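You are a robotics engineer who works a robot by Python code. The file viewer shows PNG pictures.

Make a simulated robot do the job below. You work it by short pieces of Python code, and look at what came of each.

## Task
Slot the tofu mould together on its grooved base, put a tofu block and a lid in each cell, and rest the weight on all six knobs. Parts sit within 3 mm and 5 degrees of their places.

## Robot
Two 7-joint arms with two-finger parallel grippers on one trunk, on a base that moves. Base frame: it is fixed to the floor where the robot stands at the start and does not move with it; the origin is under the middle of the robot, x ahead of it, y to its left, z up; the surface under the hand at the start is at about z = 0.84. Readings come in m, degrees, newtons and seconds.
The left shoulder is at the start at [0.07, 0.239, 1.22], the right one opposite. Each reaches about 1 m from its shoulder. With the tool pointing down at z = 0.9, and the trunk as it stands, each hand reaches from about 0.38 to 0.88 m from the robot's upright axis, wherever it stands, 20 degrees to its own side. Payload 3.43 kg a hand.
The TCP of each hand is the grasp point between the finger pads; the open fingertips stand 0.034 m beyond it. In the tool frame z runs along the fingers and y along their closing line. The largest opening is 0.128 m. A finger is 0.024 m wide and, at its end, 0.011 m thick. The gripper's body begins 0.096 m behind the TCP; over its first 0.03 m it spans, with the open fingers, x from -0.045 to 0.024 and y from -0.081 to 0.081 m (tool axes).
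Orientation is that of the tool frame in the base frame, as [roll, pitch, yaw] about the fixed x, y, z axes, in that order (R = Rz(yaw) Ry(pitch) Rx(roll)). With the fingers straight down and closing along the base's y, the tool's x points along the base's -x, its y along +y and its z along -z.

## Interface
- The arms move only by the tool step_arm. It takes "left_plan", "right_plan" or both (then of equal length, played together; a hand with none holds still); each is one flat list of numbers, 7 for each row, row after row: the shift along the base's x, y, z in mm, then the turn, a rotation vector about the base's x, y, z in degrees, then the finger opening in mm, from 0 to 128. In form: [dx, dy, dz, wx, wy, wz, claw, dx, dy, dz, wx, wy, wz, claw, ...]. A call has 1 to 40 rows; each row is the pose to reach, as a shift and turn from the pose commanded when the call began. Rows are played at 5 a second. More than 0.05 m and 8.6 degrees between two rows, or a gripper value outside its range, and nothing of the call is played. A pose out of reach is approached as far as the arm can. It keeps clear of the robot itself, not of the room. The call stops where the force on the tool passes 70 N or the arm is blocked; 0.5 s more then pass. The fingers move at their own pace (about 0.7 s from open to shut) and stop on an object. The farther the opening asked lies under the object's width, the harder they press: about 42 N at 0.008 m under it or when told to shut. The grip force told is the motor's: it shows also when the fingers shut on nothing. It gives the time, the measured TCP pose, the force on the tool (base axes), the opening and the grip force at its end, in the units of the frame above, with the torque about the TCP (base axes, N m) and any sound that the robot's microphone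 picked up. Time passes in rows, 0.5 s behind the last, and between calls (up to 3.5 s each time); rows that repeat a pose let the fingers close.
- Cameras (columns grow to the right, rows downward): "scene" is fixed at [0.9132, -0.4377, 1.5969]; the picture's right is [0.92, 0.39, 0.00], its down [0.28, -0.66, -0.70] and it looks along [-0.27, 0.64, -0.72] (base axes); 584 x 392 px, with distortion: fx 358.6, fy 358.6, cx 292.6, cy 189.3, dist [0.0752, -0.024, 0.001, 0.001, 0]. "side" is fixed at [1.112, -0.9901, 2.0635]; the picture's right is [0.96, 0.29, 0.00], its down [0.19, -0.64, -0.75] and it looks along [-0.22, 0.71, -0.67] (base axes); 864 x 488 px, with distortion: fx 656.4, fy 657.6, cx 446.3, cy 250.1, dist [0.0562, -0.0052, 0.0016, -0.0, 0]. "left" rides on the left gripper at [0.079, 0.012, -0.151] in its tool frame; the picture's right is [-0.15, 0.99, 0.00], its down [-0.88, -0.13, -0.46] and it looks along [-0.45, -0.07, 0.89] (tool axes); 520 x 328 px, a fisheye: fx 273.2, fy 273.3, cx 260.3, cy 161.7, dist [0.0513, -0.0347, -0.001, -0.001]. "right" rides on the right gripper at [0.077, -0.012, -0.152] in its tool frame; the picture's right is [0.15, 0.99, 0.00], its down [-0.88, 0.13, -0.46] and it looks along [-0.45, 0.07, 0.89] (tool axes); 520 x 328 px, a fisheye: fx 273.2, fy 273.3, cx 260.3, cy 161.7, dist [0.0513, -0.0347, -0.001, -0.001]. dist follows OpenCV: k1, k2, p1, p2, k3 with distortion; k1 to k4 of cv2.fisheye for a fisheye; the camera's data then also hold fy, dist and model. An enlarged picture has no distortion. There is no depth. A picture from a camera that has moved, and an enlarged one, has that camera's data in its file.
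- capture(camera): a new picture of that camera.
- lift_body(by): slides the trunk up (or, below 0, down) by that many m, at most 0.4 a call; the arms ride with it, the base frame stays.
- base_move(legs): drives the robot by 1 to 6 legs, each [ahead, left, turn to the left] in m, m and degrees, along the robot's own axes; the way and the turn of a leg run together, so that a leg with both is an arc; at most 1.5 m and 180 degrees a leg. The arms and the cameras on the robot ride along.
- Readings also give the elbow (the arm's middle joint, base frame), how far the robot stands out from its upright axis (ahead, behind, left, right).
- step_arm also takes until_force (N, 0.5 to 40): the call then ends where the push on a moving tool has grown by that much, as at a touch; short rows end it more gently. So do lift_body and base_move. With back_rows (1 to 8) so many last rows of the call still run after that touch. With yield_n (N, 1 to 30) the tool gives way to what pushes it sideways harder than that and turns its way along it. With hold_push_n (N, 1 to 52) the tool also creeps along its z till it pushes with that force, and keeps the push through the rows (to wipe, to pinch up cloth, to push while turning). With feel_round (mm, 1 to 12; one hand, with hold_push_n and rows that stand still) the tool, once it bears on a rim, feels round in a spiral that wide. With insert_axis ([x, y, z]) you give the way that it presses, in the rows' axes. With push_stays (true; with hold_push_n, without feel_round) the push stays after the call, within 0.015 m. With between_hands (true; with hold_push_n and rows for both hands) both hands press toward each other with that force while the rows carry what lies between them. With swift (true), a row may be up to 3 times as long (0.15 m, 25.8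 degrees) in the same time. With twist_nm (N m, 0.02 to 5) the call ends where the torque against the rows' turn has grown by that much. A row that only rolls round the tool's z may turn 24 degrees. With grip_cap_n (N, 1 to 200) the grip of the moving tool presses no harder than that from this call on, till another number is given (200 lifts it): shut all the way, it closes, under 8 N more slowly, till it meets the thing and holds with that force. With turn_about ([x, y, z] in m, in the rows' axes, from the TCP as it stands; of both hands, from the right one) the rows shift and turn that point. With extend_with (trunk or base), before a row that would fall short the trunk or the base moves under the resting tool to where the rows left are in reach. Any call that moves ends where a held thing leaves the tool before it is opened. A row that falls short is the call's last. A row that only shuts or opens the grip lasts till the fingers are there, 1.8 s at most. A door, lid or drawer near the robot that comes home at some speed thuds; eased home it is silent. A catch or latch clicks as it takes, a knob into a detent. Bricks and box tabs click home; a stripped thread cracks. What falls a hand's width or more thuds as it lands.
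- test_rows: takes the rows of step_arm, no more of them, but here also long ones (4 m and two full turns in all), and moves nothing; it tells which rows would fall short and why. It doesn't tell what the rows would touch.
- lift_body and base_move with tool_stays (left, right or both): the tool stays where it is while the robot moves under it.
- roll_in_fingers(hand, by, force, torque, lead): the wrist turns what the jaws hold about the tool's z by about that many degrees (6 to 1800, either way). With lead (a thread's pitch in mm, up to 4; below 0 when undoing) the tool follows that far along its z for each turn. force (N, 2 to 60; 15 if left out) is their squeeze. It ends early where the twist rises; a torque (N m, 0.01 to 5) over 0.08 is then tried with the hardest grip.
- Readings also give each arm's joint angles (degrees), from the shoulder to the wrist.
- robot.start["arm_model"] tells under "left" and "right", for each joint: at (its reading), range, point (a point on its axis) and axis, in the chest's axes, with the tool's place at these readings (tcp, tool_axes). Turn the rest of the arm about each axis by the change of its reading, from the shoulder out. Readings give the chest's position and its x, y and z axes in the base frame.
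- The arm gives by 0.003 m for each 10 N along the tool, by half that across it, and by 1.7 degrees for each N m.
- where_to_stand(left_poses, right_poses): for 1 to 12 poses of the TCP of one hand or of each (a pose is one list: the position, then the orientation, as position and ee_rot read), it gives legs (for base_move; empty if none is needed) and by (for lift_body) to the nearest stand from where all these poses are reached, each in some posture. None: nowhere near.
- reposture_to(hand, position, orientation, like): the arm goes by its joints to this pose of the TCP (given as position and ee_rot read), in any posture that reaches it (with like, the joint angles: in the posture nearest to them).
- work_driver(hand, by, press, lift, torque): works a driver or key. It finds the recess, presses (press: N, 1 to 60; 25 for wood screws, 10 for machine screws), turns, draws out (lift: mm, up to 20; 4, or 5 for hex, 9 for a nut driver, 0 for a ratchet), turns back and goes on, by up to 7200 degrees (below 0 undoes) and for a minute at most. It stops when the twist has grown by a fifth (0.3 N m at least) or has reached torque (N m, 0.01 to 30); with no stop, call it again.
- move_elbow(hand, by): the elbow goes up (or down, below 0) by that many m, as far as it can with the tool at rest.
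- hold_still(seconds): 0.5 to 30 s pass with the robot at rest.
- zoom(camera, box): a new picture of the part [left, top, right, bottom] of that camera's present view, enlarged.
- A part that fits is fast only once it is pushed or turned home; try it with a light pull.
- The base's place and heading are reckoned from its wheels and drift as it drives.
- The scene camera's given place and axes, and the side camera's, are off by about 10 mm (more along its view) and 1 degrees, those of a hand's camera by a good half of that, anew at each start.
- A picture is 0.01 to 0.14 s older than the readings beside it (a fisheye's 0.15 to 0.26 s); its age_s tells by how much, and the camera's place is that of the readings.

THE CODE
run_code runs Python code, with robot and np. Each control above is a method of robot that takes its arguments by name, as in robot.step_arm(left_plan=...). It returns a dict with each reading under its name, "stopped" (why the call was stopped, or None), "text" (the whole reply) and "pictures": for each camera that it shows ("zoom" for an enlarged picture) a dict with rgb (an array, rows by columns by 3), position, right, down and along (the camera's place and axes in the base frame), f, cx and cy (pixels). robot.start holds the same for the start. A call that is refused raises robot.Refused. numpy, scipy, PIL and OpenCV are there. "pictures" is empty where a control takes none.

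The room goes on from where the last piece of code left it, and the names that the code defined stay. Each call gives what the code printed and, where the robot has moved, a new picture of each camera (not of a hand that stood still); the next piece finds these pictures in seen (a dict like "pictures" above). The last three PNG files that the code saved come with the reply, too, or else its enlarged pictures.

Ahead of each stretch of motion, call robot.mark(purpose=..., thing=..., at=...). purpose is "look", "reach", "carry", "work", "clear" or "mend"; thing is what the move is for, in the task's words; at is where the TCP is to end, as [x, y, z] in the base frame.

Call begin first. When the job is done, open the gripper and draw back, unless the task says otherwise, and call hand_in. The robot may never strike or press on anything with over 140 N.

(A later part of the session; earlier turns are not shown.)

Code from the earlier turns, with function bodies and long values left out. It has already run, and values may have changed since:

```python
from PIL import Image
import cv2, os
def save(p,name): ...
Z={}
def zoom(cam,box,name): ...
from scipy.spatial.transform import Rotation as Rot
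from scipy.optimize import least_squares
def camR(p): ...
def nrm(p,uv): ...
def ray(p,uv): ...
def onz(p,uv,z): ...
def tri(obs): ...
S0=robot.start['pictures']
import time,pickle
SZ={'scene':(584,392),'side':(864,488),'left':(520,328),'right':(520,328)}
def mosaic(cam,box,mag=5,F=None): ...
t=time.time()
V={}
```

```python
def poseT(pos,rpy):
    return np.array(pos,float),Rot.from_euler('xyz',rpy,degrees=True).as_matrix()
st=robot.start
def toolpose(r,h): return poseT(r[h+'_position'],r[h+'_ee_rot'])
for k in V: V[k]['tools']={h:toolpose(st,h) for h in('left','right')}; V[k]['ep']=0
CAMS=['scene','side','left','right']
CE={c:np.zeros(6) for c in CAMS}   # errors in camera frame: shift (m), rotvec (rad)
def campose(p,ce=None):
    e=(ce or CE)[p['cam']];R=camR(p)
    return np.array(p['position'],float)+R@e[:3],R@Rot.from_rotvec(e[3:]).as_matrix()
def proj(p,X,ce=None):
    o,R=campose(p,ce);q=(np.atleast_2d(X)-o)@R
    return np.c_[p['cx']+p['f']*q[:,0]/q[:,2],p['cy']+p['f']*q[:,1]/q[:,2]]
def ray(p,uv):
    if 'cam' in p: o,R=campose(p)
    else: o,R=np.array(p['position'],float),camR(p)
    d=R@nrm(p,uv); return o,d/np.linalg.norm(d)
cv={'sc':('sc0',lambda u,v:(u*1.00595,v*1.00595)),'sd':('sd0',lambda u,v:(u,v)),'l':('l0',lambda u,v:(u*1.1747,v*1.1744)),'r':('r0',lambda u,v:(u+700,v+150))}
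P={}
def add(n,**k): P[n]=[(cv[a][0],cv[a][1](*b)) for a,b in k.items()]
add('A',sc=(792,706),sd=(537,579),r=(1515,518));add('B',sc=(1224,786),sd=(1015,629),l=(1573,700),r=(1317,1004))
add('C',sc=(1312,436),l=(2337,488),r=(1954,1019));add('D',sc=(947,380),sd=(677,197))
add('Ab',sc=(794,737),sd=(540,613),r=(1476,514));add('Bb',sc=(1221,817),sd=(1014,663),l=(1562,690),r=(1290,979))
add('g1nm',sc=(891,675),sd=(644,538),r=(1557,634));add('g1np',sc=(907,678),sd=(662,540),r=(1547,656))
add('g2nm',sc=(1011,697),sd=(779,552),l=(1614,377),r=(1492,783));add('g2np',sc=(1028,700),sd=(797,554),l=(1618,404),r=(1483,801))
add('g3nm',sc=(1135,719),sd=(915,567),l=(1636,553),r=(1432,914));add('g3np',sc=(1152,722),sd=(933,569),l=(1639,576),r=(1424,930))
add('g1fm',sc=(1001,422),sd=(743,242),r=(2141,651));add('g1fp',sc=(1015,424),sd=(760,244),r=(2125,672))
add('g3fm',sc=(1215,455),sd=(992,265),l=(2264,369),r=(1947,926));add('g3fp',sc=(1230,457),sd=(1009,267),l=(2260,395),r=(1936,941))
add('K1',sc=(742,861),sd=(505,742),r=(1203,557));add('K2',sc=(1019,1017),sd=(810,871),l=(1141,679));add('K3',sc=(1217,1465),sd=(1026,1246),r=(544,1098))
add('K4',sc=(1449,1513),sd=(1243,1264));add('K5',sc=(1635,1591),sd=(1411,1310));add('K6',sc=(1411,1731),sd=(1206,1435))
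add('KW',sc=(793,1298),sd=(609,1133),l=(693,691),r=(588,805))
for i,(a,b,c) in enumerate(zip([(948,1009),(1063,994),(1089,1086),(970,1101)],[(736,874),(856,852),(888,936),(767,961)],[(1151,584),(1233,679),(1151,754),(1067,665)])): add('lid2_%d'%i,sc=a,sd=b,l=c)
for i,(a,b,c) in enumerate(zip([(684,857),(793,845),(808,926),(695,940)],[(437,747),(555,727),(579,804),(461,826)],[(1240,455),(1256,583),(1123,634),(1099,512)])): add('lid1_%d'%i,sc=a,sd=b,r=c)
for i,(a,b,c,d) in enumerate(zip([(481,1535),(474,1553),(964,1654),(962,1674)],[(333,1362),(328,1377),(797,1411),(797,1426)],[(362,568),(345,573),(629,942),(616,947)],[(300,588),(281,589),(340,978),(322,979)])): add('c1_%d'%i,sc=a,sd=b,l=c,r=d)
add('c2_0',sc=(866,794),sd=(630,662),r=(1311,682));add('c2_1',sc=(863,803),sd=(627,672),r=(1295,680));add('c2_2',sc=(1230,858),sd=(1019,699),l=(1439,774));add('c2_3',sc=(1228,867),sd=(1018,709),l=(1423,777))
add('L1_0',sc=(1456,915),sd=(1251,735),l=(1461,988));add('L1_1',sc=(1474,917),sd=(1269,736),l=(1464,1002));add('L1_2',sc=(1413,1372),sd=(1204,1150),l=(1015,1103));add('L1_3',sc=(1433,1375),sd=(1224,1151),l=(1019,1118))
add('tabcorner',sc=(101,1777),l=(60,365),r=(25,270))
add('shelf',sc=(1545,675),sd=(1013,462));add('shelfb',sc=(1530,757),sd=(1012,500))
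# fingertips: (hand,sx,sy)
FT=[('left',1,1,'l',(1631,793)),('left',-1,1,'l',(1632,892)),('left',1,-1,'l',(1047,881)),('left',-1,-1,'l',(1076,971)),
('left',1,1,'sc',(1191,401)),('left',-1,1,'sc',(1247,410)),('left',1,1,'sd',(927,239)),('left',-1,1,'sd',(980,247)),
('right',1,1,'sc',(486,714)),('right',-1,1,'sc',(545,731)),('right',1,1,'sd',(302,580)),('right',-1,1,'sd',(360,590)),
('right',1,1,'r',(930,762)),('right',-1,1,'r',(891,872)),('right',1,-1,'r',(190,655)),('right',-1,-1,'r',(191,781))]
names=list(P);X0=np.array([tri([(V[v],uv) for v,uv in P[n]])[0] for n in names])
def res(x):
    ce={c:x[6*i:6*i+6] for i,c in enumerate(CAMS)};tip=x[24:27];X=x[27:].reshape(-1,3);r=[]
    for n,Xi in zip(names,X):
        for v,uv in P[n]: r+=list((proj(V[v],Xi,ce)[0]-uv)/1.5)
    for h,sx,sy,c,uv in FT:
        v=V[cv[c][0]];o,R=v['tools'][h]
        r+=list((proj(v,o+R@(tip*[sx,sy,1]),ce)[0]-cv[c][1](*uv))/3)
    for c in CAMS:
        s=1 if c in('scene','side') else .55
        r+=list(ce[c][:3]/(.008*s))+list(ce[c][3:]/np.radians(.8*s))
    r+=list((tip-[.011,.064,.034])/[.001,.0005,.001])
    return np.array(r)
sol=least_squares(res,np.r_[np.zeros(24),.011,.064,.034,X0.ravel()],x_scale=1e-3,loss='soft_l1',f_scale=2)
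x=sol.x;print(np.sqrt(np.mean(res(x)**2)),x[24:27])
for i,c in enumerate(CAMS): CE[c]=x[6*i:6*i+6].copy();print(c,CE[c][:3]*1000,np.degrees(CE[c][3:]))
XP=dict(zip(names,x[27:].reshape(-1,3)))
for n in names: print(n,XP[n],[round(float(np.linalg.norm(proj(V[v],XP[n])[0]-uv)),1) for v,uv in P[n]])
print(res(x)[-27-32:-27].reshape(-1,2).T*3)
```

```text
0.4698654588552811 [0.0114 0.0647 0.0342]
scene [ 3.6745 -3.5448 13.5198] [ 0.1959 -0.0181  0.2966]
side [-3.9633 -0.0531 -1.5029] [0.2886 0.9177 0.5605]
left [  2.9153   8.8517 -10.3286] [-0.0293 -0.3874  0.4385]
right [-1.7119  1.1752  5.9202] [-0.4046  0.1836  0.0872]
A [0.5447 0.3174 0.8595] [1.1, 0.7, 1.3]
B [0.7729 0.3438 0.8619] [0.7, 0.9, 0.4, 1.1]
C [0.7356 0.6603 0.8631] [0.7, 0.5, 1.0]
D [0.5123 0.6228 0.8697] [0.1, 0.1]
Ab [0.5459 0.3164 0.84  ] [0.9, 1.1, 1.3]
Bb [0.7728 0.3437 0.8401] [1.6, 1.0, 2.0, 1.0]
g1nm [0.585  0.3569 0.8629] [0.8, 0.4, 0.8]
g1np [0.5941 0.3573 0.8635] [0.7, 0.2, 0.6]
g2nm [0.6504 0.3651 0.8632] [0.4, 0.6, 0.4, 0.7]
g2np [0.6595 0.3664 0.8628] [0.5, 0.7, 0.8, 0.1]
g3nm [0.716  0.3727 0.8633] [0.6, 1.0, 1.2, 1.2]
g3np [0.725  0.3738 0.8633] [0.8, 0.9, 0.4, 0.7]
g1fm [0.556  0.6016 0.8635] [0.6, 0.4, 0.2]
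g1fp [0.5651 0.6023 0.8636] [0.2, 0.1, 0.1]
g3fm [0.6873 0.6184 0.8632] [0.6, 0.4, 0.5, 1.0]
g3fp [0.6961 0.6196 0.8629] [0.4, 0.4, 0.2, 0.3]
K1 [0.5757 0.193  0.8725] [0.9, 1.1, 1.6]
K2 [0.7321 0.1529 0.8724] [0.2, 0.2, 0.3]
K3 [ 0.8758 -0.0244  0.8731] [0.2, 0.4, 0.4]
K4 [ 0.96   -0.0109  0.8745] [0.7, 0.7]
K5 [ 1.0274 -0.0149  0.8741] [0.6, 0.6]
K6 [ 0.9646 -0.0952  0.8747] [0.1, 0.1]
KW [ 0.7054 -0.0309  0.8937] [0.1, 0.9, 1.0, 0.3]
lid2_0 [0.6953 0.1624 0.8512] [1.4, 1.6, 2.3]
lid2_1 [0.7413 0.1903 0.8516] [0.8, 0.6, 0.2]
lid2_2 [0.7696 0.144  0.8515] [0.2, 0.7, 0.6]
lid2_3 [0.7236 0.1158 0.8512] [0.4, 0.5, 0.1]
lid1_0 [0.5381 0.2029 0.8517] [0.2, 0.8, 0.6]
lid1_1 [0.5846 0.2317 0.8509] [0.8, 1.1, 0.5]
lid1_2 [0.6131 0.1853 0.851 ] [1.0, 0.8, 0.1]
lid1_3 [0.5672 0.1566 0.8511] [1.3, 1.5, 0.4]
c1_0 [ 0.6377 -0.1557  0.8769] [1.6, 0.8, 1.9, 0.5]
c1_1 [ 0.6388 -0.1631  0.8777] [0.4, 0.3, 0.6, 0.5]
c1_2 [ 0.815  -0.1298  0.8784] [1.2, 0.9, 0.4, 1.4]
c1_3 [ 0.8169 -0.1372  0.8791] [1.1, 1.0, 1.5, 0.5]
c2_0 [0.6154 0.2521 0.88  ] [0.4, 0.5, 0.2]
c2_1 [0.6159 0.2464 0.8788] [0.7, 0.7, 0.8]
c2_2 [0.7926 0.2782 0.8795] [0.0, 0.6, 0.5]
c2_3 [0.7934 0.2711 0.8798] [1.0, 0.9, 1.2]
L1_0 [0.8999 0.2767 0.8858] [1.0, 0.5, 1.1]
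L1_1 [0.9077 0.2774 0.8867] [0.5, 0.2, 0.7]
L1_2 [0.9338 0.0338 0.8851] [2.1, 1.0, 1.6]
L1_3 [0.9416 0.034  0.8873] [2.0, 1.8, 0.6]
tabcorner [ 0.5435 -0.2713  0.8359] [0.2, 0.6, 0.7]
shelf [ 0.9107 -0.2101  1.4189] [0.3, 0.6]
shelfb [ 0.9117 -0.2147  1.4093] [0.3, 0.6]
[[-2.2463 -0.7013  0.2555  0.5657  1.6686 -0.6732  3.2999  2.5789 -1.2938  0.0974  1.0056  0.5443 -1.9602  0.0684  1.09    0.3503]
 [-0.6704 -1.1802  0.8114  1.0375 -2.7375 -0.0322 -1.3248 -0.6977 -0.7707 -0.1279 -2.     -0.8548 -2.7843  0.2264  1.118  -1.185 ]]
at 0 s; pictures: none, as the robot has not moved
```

```python
def crop(v,box,s=2,name=None,marks=None):
    x0,y0,x1,y1=[int(a) for a in box]
    im=Image.fromarray(v['rgb']).crop((x0,y0,x1,y1)).resize((int((x1-x0)*s),int((y1-y0)*s)),Image.BICUBIC)
    if name: im.save(name)
    return im
def sheet(ims,name,cols=None):
    cols=cols or len(ims);rows=(len(ims)+cols-1)//cols
    w=max(i.width for i in ims);h=max(i.height for i in ims)
    o=Image.new('RGB',(w*cols,h*rows))
    for k,i in enumerate(ims): o.paste(i,((k%cols)*w,(k//cols)*h))
    o.save(name)
def gam(im,g=0.7): return Image.fromarray((255*(np.asarray(im)/255.)**g).astype(np.uint8))
sheet([gam(crop(V['sd0'],[1180,1070,1500,1260],2.2)),gam(crop(V['sc0'],[1390,1290,1740,1500],2)),gam(crop(V['l0'],[1450,1100,1780,1330],2)),gam(crop(V['l0'],[2520,360,2760,520],2.8))],'a.png',2)
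```

```text
at 0 s; pictures: a.png
```

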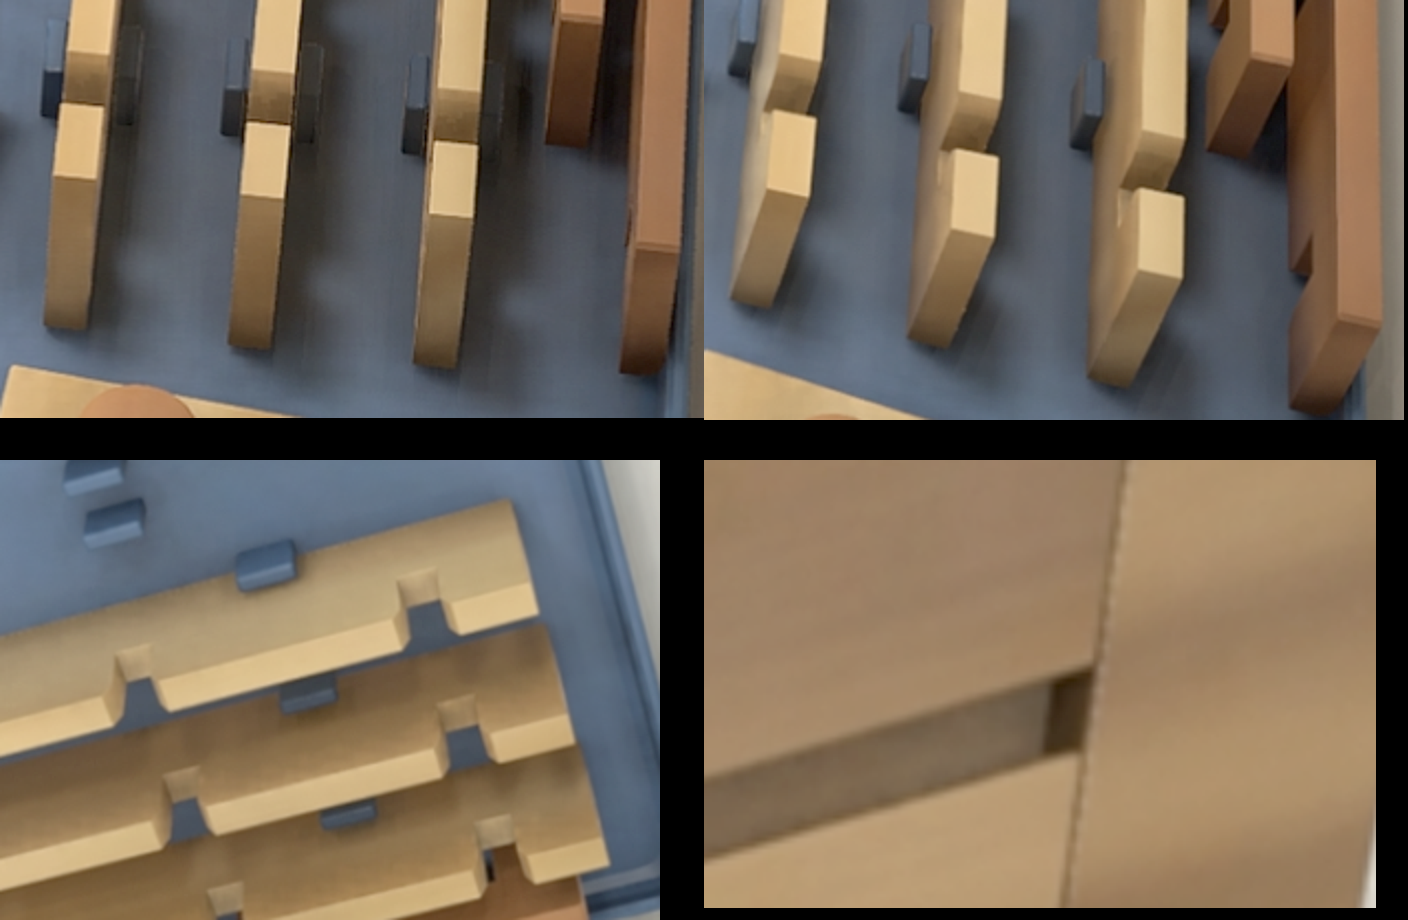

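```python
from scipy.ndimage import map_coordinates,gaussian_filter
G={} # all parameters
G.update(zt=0.843,zb=0.863,bW=0.230,bL=0.318,bH=0.023,gW=0.009,gL=0.247,gD=0.008,pitch=0.066,
 LL=0.245,LH=0.044,LT=0.008,CL=0.179,CH=0.036,CT=0.008,sW=0.009,sDL=0.018,sDC=0.018,
 tW=0.05,tH=0.03,tr=0.002,dW=0.0545,dH=0.008,kR=0.011,kH=0.030,wL=0.17,wW=0.10,wH=0.02,wR=0.019,wK=0.051)
OBJ={}
def mk(n,kind,x,y,yaw,z='zt'):
    OBJ[n]=dict(kind=kind,z=z)
    for a,b in zip(['x','y','a','dz','rx','ry'],[x,y,np.radians(yaw),0,0,0]): G[n+'.'+a]=b
def objT(n,g):
    o=OBJ[n];z=g[o['z']] if o['z'] else 0
    return np.array([g[n+'.x'],g[n+'.y'],z+g[n+'.dz']]),Rot.from_euler('xyz',[g[n+'.rx'],g[n+'.ry'],g[n+'.a']]).as_matrix()
def boxE(x0,x1,y0,y1,z0,z1,bottom=True):
    E=[]
    for z in([z0,z1] if bottom else [z1]):
        E+=[((x0,y0,z),(x1,y0,z)),((x0,y1,z),(x1,y1,z)),((x0,y0,z),(x0,y1,z)),((x1,y0,z),(x1,y1,z))]
    if bottom: E+=[((x,y,z0),(x,y,z1)) for x in(x0,x1) for y in(y0,y1)]
    return E
def circE(r,z,n=24):
    a=np.arange(n)*2*np.pi/n;d=0.02
    return [((r*np.cos(t-d),r*np.sin(t-d),z),(r*np.cos(t+d),r*np.sin(t+d),z)) for t in a]
def geom(kind,g):
    p=g['pitch']
    if kind=='base':   # local y along grooves, z=0 top
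        w,l=g['bW']/2,g['bL']/2;E=boxE(-w,w,-l,l,-g['bH'],0);a,b=g['gW']/2,g['gL']/2
        for c in(-p,0,p):
            E+=boxE(c-a,c+a,-b,b,0,0,False)
            E+=[((c-a,b,-g['gD']),(c+a,b,-g['gD']))]
        B=[(-w,w,-l,l,-g['bH'],-g['gD'])]
        xs=[-w,-p-a,-p+a,-a,a,p-a,p+a,w]
        B+=[(xs[i],xs[i+1],-l,l,-g['gD'],0) for i in(0,2,4,6)]+[(-w,w,-l,-b,-g['gD'],0),(-w,w,b,l,-g['gD'],0)]
        return E,B
    if kind in('long','cross'):
        lo=kind=='long'
        l,h,t=(g['LL']/2,g['LH'],g['LT']/2) if lo else (g['CL']/2,g['CH'],g['CT']/2)
        cs=[-1.5*p,-.5*p,.5*p,1.5*p] if lo else [-p,0,p];s=g['sW']/2
        zs,zf,zd=(h,0,h-g['sDL']) if lo else (0,h,g['sDC'])
        xs=[-l]+[c+k*s for c in cs for k in(-1,1)]+[l];E=[];B=[(-l,l,-t,t,min(zf,zd),max(zf,zd))]
        for y in(-t,t):
            E+=[((-l,y,zf),(l,y,zf)),((-l,y,0),(-l,y,h)),((l,y,0),(l,y,h))]
            for i in range(0,len(xs),2): E+=[((xs[i]+.002,y,zs),(xs[i+1]-.002,y,zs))]
            for c in cs:
                E+=[((c-s,y,zd),(c+s,y,zd))]+[((c+k*s,y,zd),(c+k*s,y,zd+(zs-zd)*.6)) for k in(-1,1)]
        E+=[((x,-t,z),(x,t,z)) for x in(-l,l) for z in(0,h)]
        B+=[(xs[i],xs[i+1],-t,t,min(zs,zd),max(zs,zd)) for i in range(0,len(xs),2)]
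        return E,B
    if kind=='tofu':
        r=g['tr'];w=g['tW']/2;return boxE(-w+r,w-r,-w+r,w-r,r,g['tH']-r),[(-w+.001,w-.001,-w+.001,w-.001,0,g['tH']-.001)]
    if kind=='lid':
        w=g['dW']/2;k=g['kR']
        return boxE(-w,w,-w,w,0,g['dH'])+circE(k,g['kH']),[(-w,w,-w,w,0,g['dH']),(-k*.7,k*.7,-k*.7,k*.7,0,g['kH']-.001)]
    if kind=='weight':
        w,l,k=g['wW']/2,g['wL']/2,g['wR']
        return boxE(-l,l,-w,w,0,g['wH'])+circE(k,g['wK']),[(-l,l,-w,w,0,g['wH']),(-k*.7,k*.7,-k*.7,k*.7,0,g['wK']-.001)]
def ang(d): return np.degrees(np.arctan2(d[1],d[0]))
c=(XP['g1nm']+XP['g3np']+XP['g1fm']+XP['g3fp'])/4
mk('base','base',c[0],c[1],ang(XP['g3fp']+XP['g1fm']-XP['g3np']-XP['g1nm'])-90,'zb')
def byends(n,kind,a,b): c=(a+b)/2; mk(n,kind,c[0],c[1],ang(b-a))
sd=V['sd0'];sc=V['sc0']
byends('C1','cross',(XP['c1_0']+XP['c1_1'])/2,(XP['c1_2']+XP['c1_3'])/2)
byends('C2','cross',(XP['c2_0']+XP['c2_1'])/2,(XP['c2_2']+XP['c2_3'])/2)
byends('C3','cross',onz(sd,(1444,1076),.879),onz(sd,(1460,780),.879))
byends('C4','cross',onz(sd,(1478,1181),.879),onz(sd,(1493,868),.879))
byends('L1','long',onz(sd,(1214,1151),.887),onz(sd,(1260,735),.887))
byends('L2','long',onz(sd,(1299,1159),.887),onz(sd,(1336,742),.887))
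byends('L3','long',onz(sd,(1385,1167),.887),onz(sd,(1412,749),.887))
def byquad(n,kind,q,z,v=None):
    Q=np.array([onz(v or sd,uv,z) for uv in q]);c=Q.mean(0);d=Q[1]-Q[0]+Q[2]-Q[3];mk(n,kind,c[0],c[1],ang(d))
    print(n,c,round(ang(d),1),np.linalg.norm(np.roll(Q,-1,0)-Q,axis=1))
byquad('T1','tofu',[(345,986),(465,1000),(432,1088),(311,1073)],.873)
byquad('T2','tofu',[(414,862),(533,867),(517,953),(395,948)],.873)
byquad('T3','tofu',[(964,766),(1080,756),(1098,838),(980,848)],.873)
byquad('T4','tofu',[(872,1034),(996,1041),(984,1130),(857,1123)],.873)
byquad('T5','tofu',[(1064,1041),(1180,1073),(1140,1156),(1020,1124)],.873)
byquad('T6','tofu',[(884,1388),(997,1336),(1068,1420),(953,1474)],.873)
byquad('D1','lid',[(437,747),(555,727),(579,804),(461,826)],.851)
byquad('D2','lid',[(736,874),(856,852),(888,936),(767,961)],.851)
byquad('D3','lid',[(989,1213),(1114,1253),(1063,1351),(935,1309)],.851)
byquad('D4','lid',[(1186,1236),(1320,1260),(1298,1365),(1159,1340)],.851)
byquad('D5','lid',[(1340,1284),(1479,1297),(1477,1406),(1334,1394)],.851)
byquad('D6','lid',[(1117,1424),(1255,1401),(1294,1515),(1153,1537)],.851)
byquad('W','weight',[(497,1368),(483,1047),(720,1027),(751,1343)],.863)
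def hidden(o,X,boxes,eps=0.0004):
    hid=np.zeros(len(X),bool)
    for (c,R,b) in boxes:
        oo=(o-c)@R;d=(X-o)@R;lo=np.array(b[0::2])+eps;hi=np.array(b[1::2])-eps
        with np.errstate(divide='ignore',invalid='ignore'):
            t0=(lo-oo)/d;t1=(hi-oo)/d
        tn=np.minimum(t0,t1).max(1);tf=np.maximum(t0,t1).min(1)
        hid|=(tn<tf)&(tn<1)&(tf>0)
    return hid
def gripboxes(v):
    B=[]
    for h,(o,R) in v['tools'].items():
        w=v.get('open',{}).get(h,0.128)/2
        B+=[(o,R,(-.0135,.0135,w-.001,w+.013,-.02,.036)),(o,R,(-.0135,.0135,-w-.013,-w+.001,-.02,.036)),(o,R,(-.014,.014,w-.001,w+.018,-.1,0.003)),(o,R,(-.014,.014,-w-.018,-w+.001,-.1,0.003)),(o,R,(-.046,.026,-.085,.085,-.145,-.093))]
        if v['cam']!=h: B+=[(o,R,(-.05,.05,-.085,.085,-.3,-.14))]
    return B
def edgepts(n,g,ei,t,o):
    kind=OBJ[n]['kind'];E=np.array(geom(kind,g)[0]);c,R=objT(n,g)
    a,b=E[ei,0],E[ei,1];X=(a+(b-a)*t[:,None])@R.T+c;T=(b-a)@R.T;T/=np.linalg.norm(T,axis=1)[:,None]
    if kind=='tofu':
        N=np.cross(T,X-o);N/=np.linalg.norm(N,axis=1)[:,None];cc=c+R[:,2]*g['tH']/2
        N*=np.sign(((X-cc)*N).sum(1))[:,None];X=X+N*g['tr']
    return X,T
def samples(v,n,g,ce,step=0.003,objs=None):
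    kind=OBJ[n]['kind'];E=np.array(geom(kind,g)[0]);o,Rc=campose(v,ce);ei=[];t=[]
    c,R=objT(n,g);ol=(o-c)@R
    for i,(a,b) in enumerate(E):
        L=np.linalg.norm(b-a)
        if kind=='tofu':
            m=(a+b)/2-[0,0,g['tH']/2];ax=[k for k in range(3) if abs((b-a)[k])<1e-6]
            fr=[np.sign(m[k])*(ol[k]-a[k])>g['tr'] for k in ax]
            if fr[0]==fr[1]: continue
        k=max(1,int((L-0.002)/step)); tt=(np.arange(k)+.5)/k
        if L>0.004: tt=(0.001+tt*(L-0.002))/L
        ei+=[i]*k;t+=list(tt)
    ei=np.array(ei);t=np.array(t);X,T=edgepts(n,g,ei,t,o)
    boxes=gripboxes(v)
    for m in (objs or v.get('objs') or OBJ):
        if m==n and kind=='tofu': continue
        cm,Rm=objT(m,g)
        if np.linalg.norm(cm-c)<0.35: boxes+=[(cm,Rm,b) for b in geom(OBJ[m]['kind'],g)[1]]
    ok=~hidden(o,X,boxes,0.0002)&(((X-o)@Rc)[:,2]>0.03)
    uv=proj(v,X,ce);H,W=v['rgb'].shape[:2]
    ok&=(uv[:,0]>12)&(uv[:,0]<W-12)&(uv[:,1]>12)&(uv[:,1]<H-12)
    return ei[ok],t[ok]
def prep(v):
    if 'sm' not in v:
        a=np.sqrt(v['rgb'].astype(np.float32)*255)
        v['sm']=cv2.GaussianBlur(a,(0,0),0.9);v['valid']=cv2.erode((v['rgb'].sum(2)>0).astype(np.uint8),np.ones((21,21),np.uint8))
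def match(v,n,g,ce,rad,thr=1.2):
    prep(v);ei,t=samples(v,n,g,ce)
    if len(ei)==0: return None
    o,_=campose(v,ce);X,T=edgepts(n,g,ei,t,o);uv=proj(v,X,ce);tt=proj(v,X+T*1e-4,ce)-uv;tt/=np.linalg.norm(tt,axis=1)[:,None];nn=np.c_[-tt[:,1],tt[:,0]]
    s=np.arange(-rad-1,rad+1.01,0.25);w=np.arange(-2,2.1,1.)
    Q=uv[:,None,None]+s[None,:,None,None]*nn[:,None,None]+w[None,None,:,None]*tt[:,None,None]
    I=np.stack([map_coordinates(v['sm'][...,k],[Q[...,1],Q[...,0]],order=1,mode='nearest').mean(2) for k in range(3)],-1)
    gr=np.linalg.norm(I[:,4:]-I[:,:-4],axis=2)/np.sqrt(3);s2=s[2:-2]
    sc_=gr*np.exp(-(s2/rad)**2*0.7);loc=np.zeros_like(gr,bool);loc[:,1:-1]=(gr[:,1:-1]>=gr[:,2:])&(gr[:,1:-1]>=gr[:,:-2])
    k=(sc_*loc).argmax(1);r=np.arange(len(k));ok=loc[r,k]&(gr[r,k]>thr)&(v['valid'][uv[:,1].astype(int),uv[:,0].astype(int)]>0)
    if ok.sum()==0: return None
    return dict(v=v,n=n,ei=ei[ok],t=t[ok],uv=(uv+s2[k][:,None]*nn)[ok],nn=nn[ok],w=np.minimum(gr[r,k][ok]/6,1))
def mres(m,g,ce):
    o,_=campose(m['v'],ce);X,_=edgepts(m['n'],g,m['ei'],m['t'],o)
    return ((proj(m['v'],X,ce)-m['uv'])*m['nn']).sum(1)*m['w']
def overlay(v,objs=None,g=None,s=1,box=None):
    g=g or G;im=v['rgb'].copy()
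    if box is None: box=[0,0,im.shape[1],im.shape[0]]
    im=np.array(crop(v,box,s))
    for n in (objs or OBJ):
        ei,t=samples(v,n,g,CE,0.002)
        if len(ei)==0: continue
        uv=proj(v,edgepts(n,g,ei,t,campose(v)[0])[0])
        for a in (uv+.5-np.array(box[:2]).astype(int))*s-.5: cv2.circle(im,(int(a[0]*16),int(a[1]*16)),20,(0,255,0),-1,cv2.LINE_AA,4)
    return Image.fromarray(im)
overlay(V['sd0'],box=[280,600,1550,1600]).save('a.png')
```

```text
T1 [0.593 0.011 0.873] 6.9 [0.0517 0.0502 0.0511 0.0499]
T2 [0.5964 0.0904 0.873 ] 12.8 [0.052  0.0519 0.0521 0.052 ]
T3 [0.813  0.2211 0.873 ] 23.1 [0.0524 0.053  0.0521 0.0527]
T4 [0.8147 0.0487 0.873 ] 11.8 [0.0516 0.0492 0.0516 0.0494]
T5 [0.8854 0.0596 0.873 ] -4.1 [0.0505 0.0486 0.0509 0.0495]
T6 [ 0.8773 -0.1039  0.873 ] 45.8 [0.05   0.0477 0.0501 0.0476]
D1 [0.5756 0.1943 0.851 ] 30.9 [0.0547 0.0531 0.0537 0.0541]
D2 [0.7323 0.1535 0.851 ] 31.5 [0.0546 0.054  0.0542 0.0553]
D3 [ 0.8759 -0.0236  0.851 ] -6.6 [0.0539 0.0538 0.0541 0.0539]
D4 [ 0.9603 -0.0092  0.851 ] 3.0 [0.0543 0.054  0.055  0.0543]
D5 [ 1.0278 -0.013   0.851 ] 9.6 [0.0549 0.0539 0.055  0.0547]
D6 [ 0.9648 -0.0928  0.851 ] 27.1 [0.0548 0.0543 0.0544 0.0534]
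W [ 0.7067 -0.0339  0.863 ] 112.5 [0.1685 0.0991 0.1677 0.0981]
at 0 s; pictures: a.png
```

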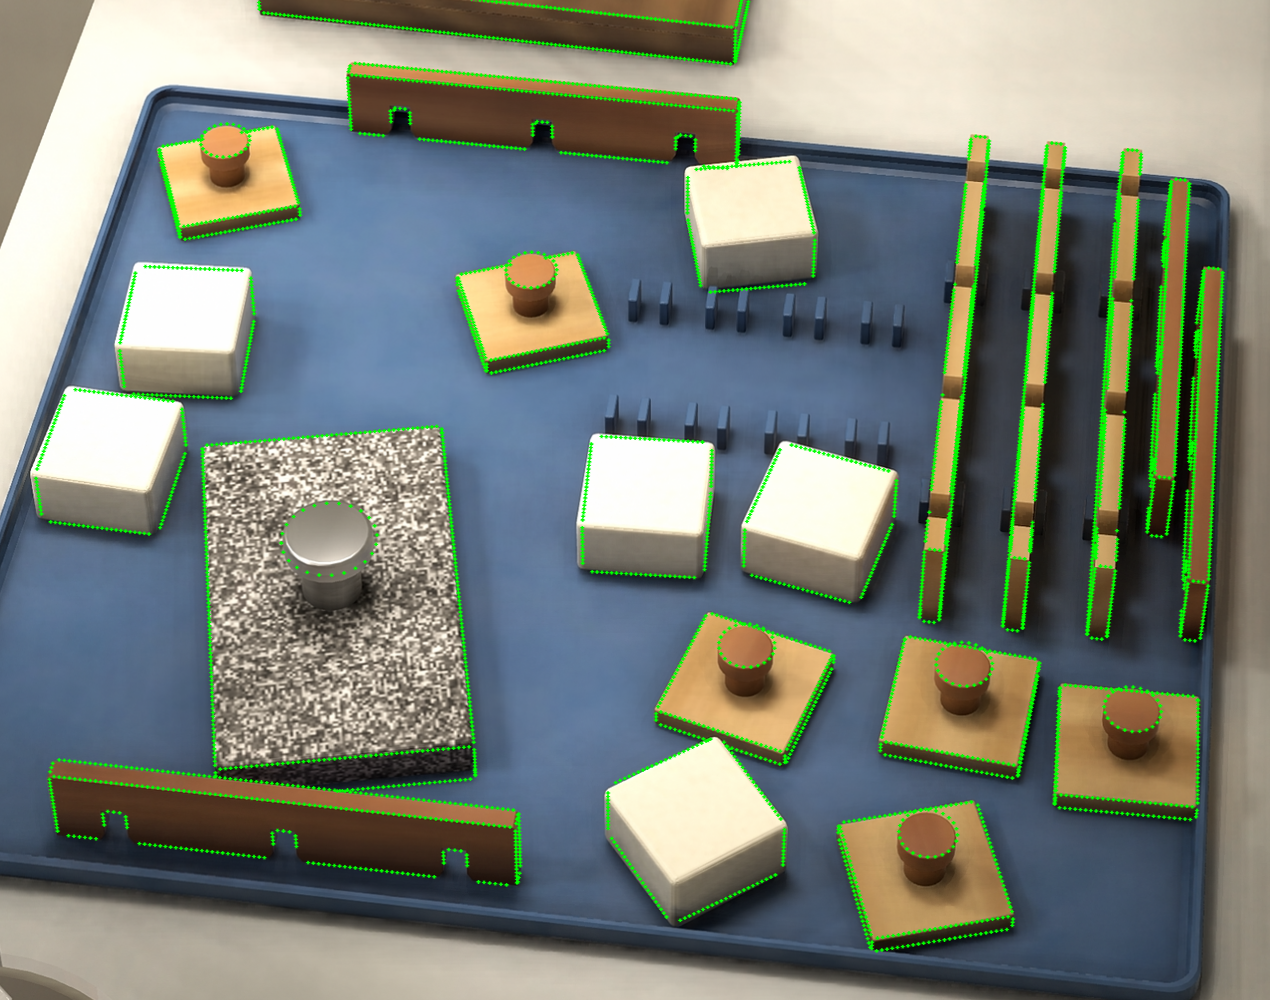

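```python
_geom=geom
for i in range(1,7):
    for a,b in(('w1',.052),('w2',.052),('h',.031)): G['T%d.%s'%(i,a)]=b
def geomN(n,g):
    k=OBJ[n]['kind']
    if k=='tofu':
        r=g['tr'];a,b,h=g[n+'.w1']/2,g[n+'.w2']/2,g[n+'.h']
        return boxE(-a+r,a-r,-b+r,b-r,r,h-r),[(-a+.001,a-.001,-b+.001,b-.001,0,h-.001)]
    return _geom(k,g)
def edgepts(n,g,ei,t,o):
    kind=OBJ[n]['kind'];E=np.array(geomN(n,g)[0]);c,R=objT(n,g)
    a,b=E[ei,0],E[ei,1];X=(a+(b-a)*t[:,None])@R.T+c;T=(b-a)@R.T;T/=np.linalg.norm(T,axis=1)[:,None]
    if kind=='tofu':
        N=np.cross(T,X-o);N/=np.linalg.norm(N,axis=1)[:,None];cc=c+R[:,2]*g['tH']/2
        N*=np.sign(((X-cc)*N).sum(1))[:,None];X=X+N*g['tr']
    return X,T
KINDP={'base':['zb','bW','bL','bH','gW','gL','gD','pitch'],'long':['LL','LH','LT','sW','sDL','pitch'],'cross':['CL','CH','CT','sW','sDC','pitch'],'tofu':['tr'],'lid':['dW','dH','kR','kH'],'weight':['wL','wW','wH','wR','wK']}
def deps(m):
    n=m['n'];d=set(KINDP[OBJ[n]['kind']])|{OBJ[n]['z']}|{k for k in G if k.startswith(n+'.')}|{m['v']['cam']+':%d'%i for i in range(6)}
    return d|set(m['v'].get('deps',[]))
def getp(k): return CE[k.split(':')[0]][int(k[-1])] if ':' in k else G[k]
def setp(k,x):
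    if ':' in k: CE[k.split(':')[0]][int(k[-1])]=x
    else: G[k]=x
def gn(blocks,free,iters=4,verbose=False):
    # blocks: list of (fn,deps,robust scale)
    ix={k:i for i,k in enumerate(free)};N=len(free)
    for it in range(iters):
        H=np.eye(N)*1e-2;b=np.zeros(N);cost=0;cnt=0
        for fn,dp,c in blocks:
            ks=[k for k in dp if k in ix]
            if not ks: continue
            r=fn();J=np.zeros((len(r),len(ks)))
            for j,k in enumerate(ks):
                x=getp(k);setp(k,x+1e-6);J[:,j]=(fn()-r)/1e-6;setp(k,x)
            w=1/(1+(r/c)**2) if c else np.ones(len(r));ii=[ix[k] for k in ks]
            H[np.ix_(ii,ii)]+=J.T@(J*w[:,None]);b[ii]+=J.T@(w*r);cost+=(w*r*r).sum();cnt+=len(r)
        d=-np.linalg.solve(H,b)
        for k in free: setp(k,getp(k)+d[ix[k]])
    return np.sqrt(cost/max(cnt,1)),np.sqrt(np.diag(np.linalg.inv(H)))
def prior(k,x,s): return (lambda:np.array([(getp(k)-x)/s]),{k},None)
def camprior():
    B=[]
    for c in CAMS:
        s=1 if c in('scene','side') else .6
        B+=[prior(c+':%d'%i,0,[.007*s,.007*s,.012*s][i] if i<3 else np.radians(.7*s)) for i in range(6)]
    return B
G.update(tipx=.0114,tipy=.0007,tipz=.034)
def ftblock(h,sx,sy,v,uv,sig=3):
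    def f():
        o,R=v['tools'][h];w=v.get('open',{}).get(h,.128)/2
        return (proj(v,o+R@np.array([G['tipx']*sx,(w+G['tipy'])*sy,G['tipz']]))[0]-uv)/sig
    return (f,{'tipx','tipy','tipz'}|{v['cam']+':%d'%i for i in range(6)},2)
FTB=[ftblock(h,sx,sy,V[cv[c][0]],np.array(cv[c][1](*uv))) for h,sx,sy,c,uv in FT]+[prior('tipx',.0114,.001),prior('tipy',0,.0005),prior('tipz',.034,.0005)]
SIG=3.
def mblocks(M): return [((lambda m=m:mres(m,G,CE)/SIG),deps(m),1./SIG*m['v'].get('rs',1)) for m in M]
CAMP=[c+':%d'%i for c in CAMS for i in range(6)]
DIMS=['zt','zb','bW','bL','bH','gW','gL','gD','pitch','LL','LH','LT','CL','CH','CT','sW','sDL','sDC','dW','dH','kR','kH','wL','wW','wH','wR','wK']
free=CAMP+DIMS+['tipx','tipy','tipz']+[n+'.'+a for n in OBJ for a in 'xya']+['T%d.%s'%(i,a) for i in range(1,7) for a in('w1','w2','h')]
t0=time.time()
for rad in(7,4,2.5,2):
    M=[m for v in V.values() for n in OBJ for m in [match(v,n,G,CE,rad)] if m]
    rms,sg=gn(mblocks(M)+FTB+camprior()+[prior(k,G[k],.003) for k in DIMS],free,3)
    print(rad,rms*SIG,time.time()-t0)
print({k:round(G[k]*1000,1) for k in DIMS})
for c in CAMS: print(c,CE[c][:3]*1000,np.degrees(CE[c][3:]))
def show(ns):
    for n in ns: print(n,np.round(objT(n,G)[0]*1000,1),round(np.degrees(G[n+'.a']),2),[round(G[n+'.'+a]*1000,1) for a in('w1','w2','h') if n+'.'+a in G],np.round(np.degrees([G[n+'.rx'],G[n+'.ry']]),1) if G[n+'.rx'] or G[n+'.ry'] else '')
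show(OBJ)
print({k:round(s*1000,2) for k,s in zip(free,sg) if k in('zt','base.x','base.y','base.a','L1.x','L1.y')})
```

```text
7 0.4894037422424591 7.474277496337891
4 0.4338850859156362 12.294817924499512
2.5 0.4038242567760464 17.279343366622925
2 0.38872091664161956 21.598116159439087
{'zt': np.float64(843.5), 'zb': np.float64(861.7), 'bW': np.float64(229.9), 'bL': np.float64(320.0), 'bH': np.float64(22.8), 'gW': np.float64(9.4), 'gL': np.float64(248.2), 'gD': np.float64(5.9), 'pitch': np.float64(66.1), 'LL': np.float64(246.4), 'LH': np.float64(42.4), 'LT': np.float64(8.1), 'CL': np.float64(180.0), 'CH': np.float64(35.4), 'CT': np.float64(8.0), 'sW': np.float64(8.9), 'sDL': np.float64(18.7), 'sDC': np.float64(18.0), 'dW': np.float64(54.8), 'dH': np.float64(8.1), 'kR': np.float64(10.8), 'kH': np.float64(29.3), 'wL': np.float64(171.9), 'wW': np.float64(99.3), 'wH': np.float64(18.0), 'wR': np.float64(19.4), 'wK': np.float64(49.9)}
scene [ 5.1523 -5.1602 12.3159] [ 0.0844 -0.1227  0.4245]
side [ 2.3628 -3.4782 -4.7731] [0.1558 0.7181 0.8   ]
left [  3.2385   8.6827 -10.4047] [-0.0022 -0.4862  0.4124]
right [-1.4364  1.9142  5.0331] [-0.2258  0.0785  0.1023]
base [640.1 488.2 861.7] 6.71 [] 
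C1 [ 726.6 -147.2  843.5] 8.23 [] 
C2 [704.2 261.8 843.5] 8.03 [] 
C3 [1006.8  190.7  843.5] 98.09 [] 
C4 [1030.1  139.7  843.5] 98.0 [] 
L1 [921.1 154.3 843.5] 98.09 [] 
L2 [954.8 159.1 843.5] 98.06 [] 
L3 [988.6 163.9 843.5] 98.07 [] 
T1 [591.4  11.2 843.5] 4.74 [np.float64(51.6), np.float64(51.4), np.float64(29.8)] 
T2 [594.4  91.6 843.5] 11.49 [np.float64(51.5), np.float64(51.3), np.float64(29.7)] 
T3 [812.7 222.3 843.5] 24.68 [np.float64(51.7), np.float64(51.3), np.float64(29.4)] 
T4 [814.4  47.9 843.5] 9.63 [np.float64(51.9), np.float64(51.5), np.float64(29.4)] 
T5 [885.3  59.1 843.5] -4.63 [np.float64(51.8), np.float64(51.4), np.float64(29.4)] 
T6 [ 877.7 -106.   843.5] 47.65 [np.float64(51.6), np.float64(51.6), np.float64(29.4)] 
D1 [575.1 193.3 843.5] 31.89 [] 
D2 [732.  152.2 843.5] 31.75 [] 
D3 [875.9 -25.5 843.5] -7.67 [] 
D4 [960.5 -11.3 843.5] 2.37 [] 
D5 [1028.2  -14.9  843.5] 8.71 [] 
D6 [965.  -95.  843.5] 28.34 [] 
W [706.3 -34.3 843.5] 112.56 [] 
{'zt': np.float64(0.74), 'base.x': np.float64(0.52), 'base.y': np.float64(0.58), 'base.a': np.float64(1.25), 'L1.x': np.float64(0.42), 'L1.y': np.float64(0.41)}
at 0 s; pictures: none, as the robot has not moved
```

```python
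for k in S0: S0[k]['cam']=k
def vplane(p,uv):
    o,d=ray(p,uv);return o[:2],d[:2]/np.linalg.norm(d[:2])
def vint(a,b):
    (o1,d1),(o2,d2)=a,b;t=np.linalg.solve(np.c_[d1,-d2],o2-o1);return o1+t[0]*d1
print('post',[vint(vplane(S0['side'],a),vplane(S0['scene'],b)) for a,b in[((265,5),(3,170)),((330,370),(150,378))]])
for uv in[(0,52),(145,30),(152,108),(0,180)]: print('r',uv,vplane(S0['right'],uv))
print('side post left edge',vplane(S0['side'],(2,5)),vplane(S0['side'],(205,470)),'right',vplane(S0['side'],(265,5)))
print('table',onz(V['sd0'],(545,150),.839),onz(V['sd0'],(1060,188),.839),onz(V['sd0'],(200,1070),.839),onz(V['sd0'],(1618,600),.839),onz(V['sd0'],(1603,1600),.839))
print('shelf front', onz(V['sd0'],(1103,5),1.42),onz(V['sd0'],(1015,460),1.42))
print('robot base',[onz(V['sc0'],uv,.3).round(3) for uv in[(65,1110),(300,1200),(335,1340),(120,1720),(10,1760)]])
zoom('scene',[130,300,330,392],'a');zoom('left',[0,0,170,170],'b');zoom('side',[0,0,440,488],'c')
```

```text
post [array([ 0.7281, -0.3555]), array([ 0.729 , -0.3673])]
r (0, 52) (array([ 0.526 , -0.0753]), array([ 0.0756, -0.9971]))
r (145, 30) (array([ 0.526 , -0.0753]), array([ 0.0803, -0.9968]))
r (152, 108) (array([ 0.526 , -0.0753]), array([ 0.6616, -0.7499]))
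r (0, 180) (array([ 0.526 , -0.0753]), array([ 0.5009, -0.8655]))
side post left edge (array([ 1.1146, -0.9906]), array([-0.7611,  0.6487])) (array([ 1.1146, -0.9906]), array([-0.7712,  0.6366])) right (array([ 1.1146, -0.9906]), array([-0.5199,  0.8542]))
table [0.4119 0.6863 0.839 ] [0.6965 0.7282 0.839 ] [ 0.5079 -0.0003  0.839 ] [1.0416 0.4667 0.839 ] [ 1.12   -0.1032  0.839 ]
shelf front [0.8822 0.015  1.42  ] [ 0.9138 -0.2082  1.42  ]
robot base [array([-0.069,  0.247,  0.3  ]), array([0.148, 0.245, 0.3  ]), array([0.238, 0.153, 0.3  ]), array([ 0.264, -0.126,  0.3  ]), array([ 0.218, -0.172,  0.3  ])]
a (391, 584, 3) {'position': array([ 0.9132, -0.4377,  1.5969]), 'right': array([0.9212, 0.389 , 0.    ]), 'down': array([ 0.2793, -0.6615, -0.696 ]), 'along': array([-0.2708,  0.6412, -0.718 ]), 'f': 1065.0, 'cx': 473.8, 'cy': -202.6, 'age_s': 0.034}
b (520, 520, 3) {'position': array([0.6751, 0.252 , 1.2899]), 'right': array([0.1445, 0.9895, 0.0013]), 'down': array([ 0.8808, -0.1292,  0.4555]), 'along': array([ 0.4509, -0.0647, -0.8902]), 'f': 373.6, 'cx': 647.2, 'cy': 452.7, 'age_s': 0.233}
c (486, 864, 3) {'position': array([ 1.112 , -0.9901,  2.0635]), 'right': array([0.9566, 0.2916, 0.    ]), 'down': array([ 0.1943, -0.6374, -0.7456]), 'along': array([-0.2174,  0.7132, -0.6664]), 'f': 660.3, 'cx': 443.9, 'cy': 249.5, 'age_s': 0.035}
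at 0 s; pictures: a.png, b.png, c.png
```

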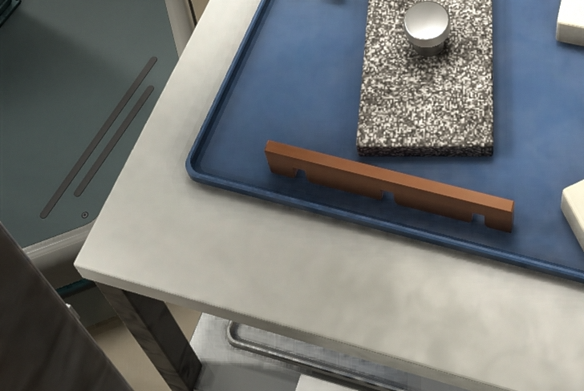

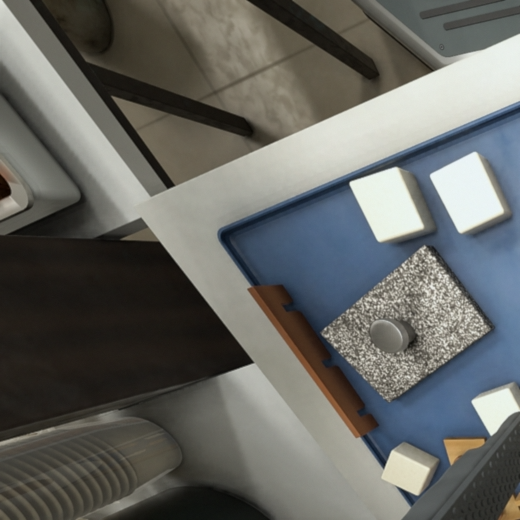

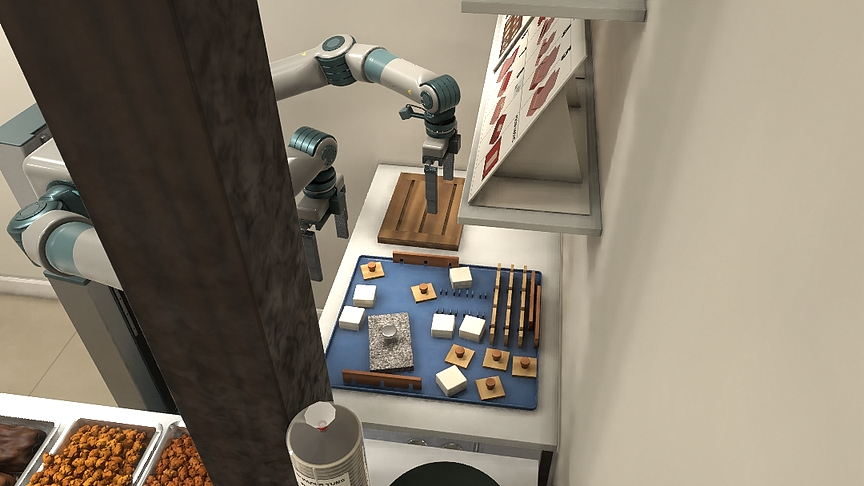

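```python
TH=np.radians(8.06);RM=Rot.from_euler('z',TH).as_matrix()
def room(X): return np.asarray(X)@RM
def unroom(U): return np.asarray(U)@RM.T
for n in OBJ: print(n,(room(objT(n,G)[0])*1000).round(1)[:2],end='; ')
def zoom(cam,box,name=None):
    p=robot.zoom(camera=cam,box=[int(a) for a in box])['pictures']['zoom'];p['cam']=cam
    if name: Z[name]=p;save(p,name+'.png')
    return p
zoom('side',[520,190,664,271],'w1');zoom('left',[390,130,520,260],'w2');zoom('side',[500,400,644,481],'w3')
```

```text
base [702.2 393.7]; C1 [ 698.8 -247.7]; C2 [734.  160.5]; C3 [1023.6   47.7]; C4 [1039.5   -6.2]; L1 [933.6  23.6]; L2 [967.7  23.7]; L3 [1001.8   23.7]; T1 [587.2 -71.8]; T2 [601.4   7.4]; T3 [835.8 106.2]; T4 [813.  -66.8]; T5 [884.8 -65.6]; T6 [ 854.2 -228. ]; D1 [596.6 110.7]; D2 [746.1  48. ]; D3 [ 863.7 -148.1]; D4 [ 949.4 -145.8]; D5 [1015.9 -159. ]; D6 [ 942.2 -229.4]; W [ 694.5 -133. ];
at 0 s; pictures: w1.png, w2.png, w3.png
```

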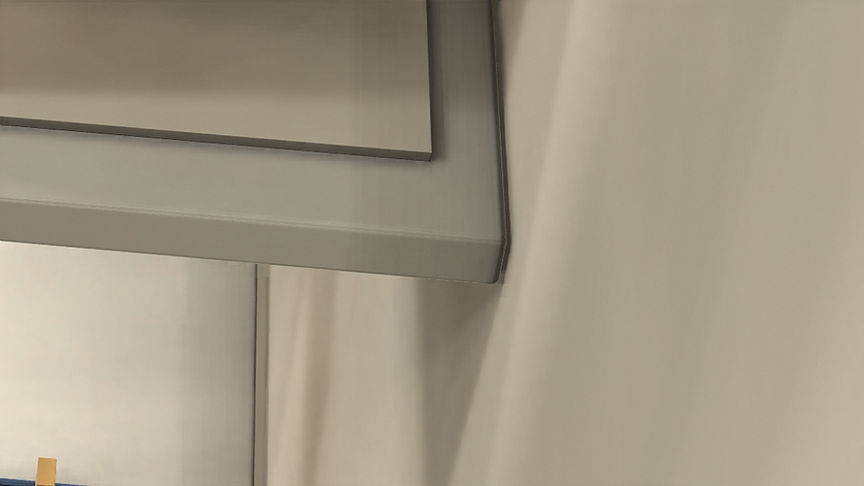

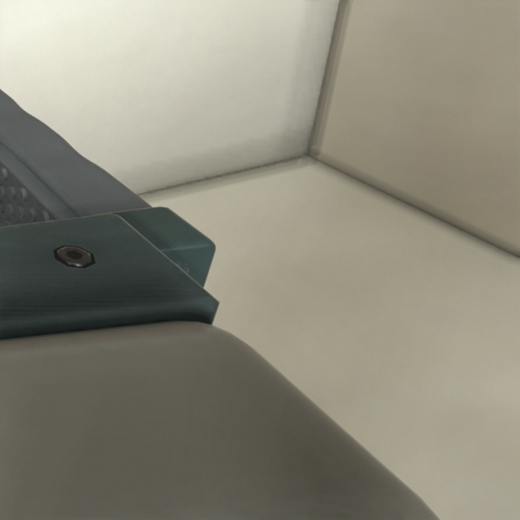

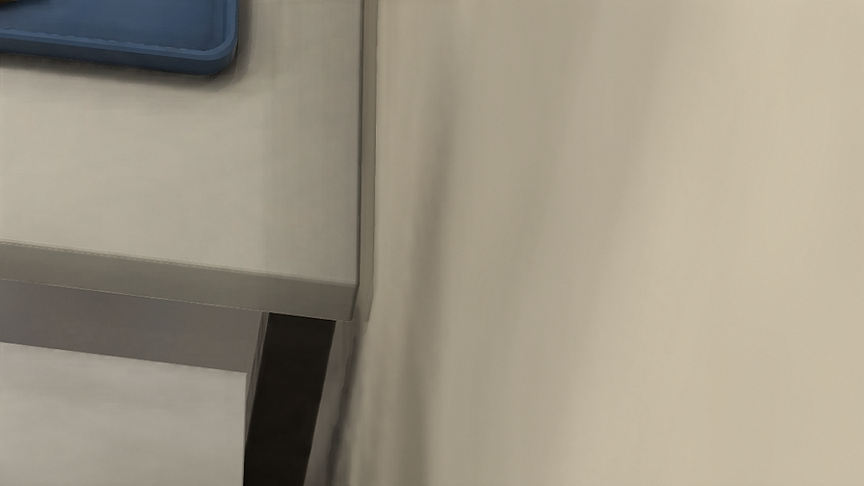

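```python
print('table back',room(onz(Z['w3'],(357,284),.839)),room(onz(Z['w2'],(308,154),.839)),room(onz(Z['w1'],(255,400),.839)))
sh=tri([(V['sc0'],cv['sc'][1](1545,675)),(V['sd0'],(1013,462))]);print('shelf',room(sh[0]),sh[1])
print('shelf back',room(onz(Z['w1'],(503,238),sh[0][2])))
print('sheet corner',room(tri([(V['sc0'],cv['sc'][1](1676,547)),(V['sd0'],(1080,395))])[0]))
def totool(v,h,X): o,R=v['tools'][h];return (X-o)@R
for nm,a,b in[('L rail -y,+x bottom',(1086,252),(806,135)),('L rail -y,-x bottom',(1212,282),(914,160)),('L housing',(1092,195),(805,88)),('L finger base',(1093,313),(815,193)),('L screw',(1111,313),(831,192)),('L screw2',(1149,321),(864,197)),('box bottom',(1318,212),(1010,89))]:
    X,e=tri([(V['sc0'],cv['sc'][1](*a)),(V['sd0'],b)]);print(nm,totool(V['sc0'],'left',X)*1000,e)
sheet([gam(crop(V['sc0'],[1060,0,1400,640],1.4)),gam(crop(V['sc0'],[380,300,640,760],1.9)),gam(crop(V['sc0'],[60,1700,660,2028],1.2))],'a.png')
```

```text
table back [ 1.0934 -0.3493  0.839 ] [1.0962 0.6208 0.839 ] [1.097  0.2498 0.839 ]
shelf [ 0.8743 -0.3275  1.4138] [np.float64(0.0), np.float64(0.0)]
shelf back [ 1.0984 -0.3267  1.4138]
sheet corner [ 0.8895 -0.3025  1.4188]
L rail -y,+x bottom [ 27.085  -48.3043 -88.4209] [np.float64(0.0), np.float64(0.0)]
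L rail -y,-x bottom [-21.0298 -65.8198 -97.0951] [np.float64(0.2), np.float64(0.2)]
L housing [  27.1941  -46.4841 -108.4281] [np.float64(0.3), np.float64(0.3)]
L finger base [ 12.6792 -83.824  -88.1642] [np.float64(0.0), np.float64(0.0)]
L screw [  7.3609 -80.9732 -87.717 ] [np.float64(0.1), np.float64(0.1)]
L screw2 [ -5.1441 -79.5145 -86.7632] [np.float64(0.0), np.float64(0.0)]
box bottom [-42.178   -7.9511 -96.1431] [np.float64(0.7), np.float64(0.7)]
at 0 s; pictures: none, as the robot has not moved
```

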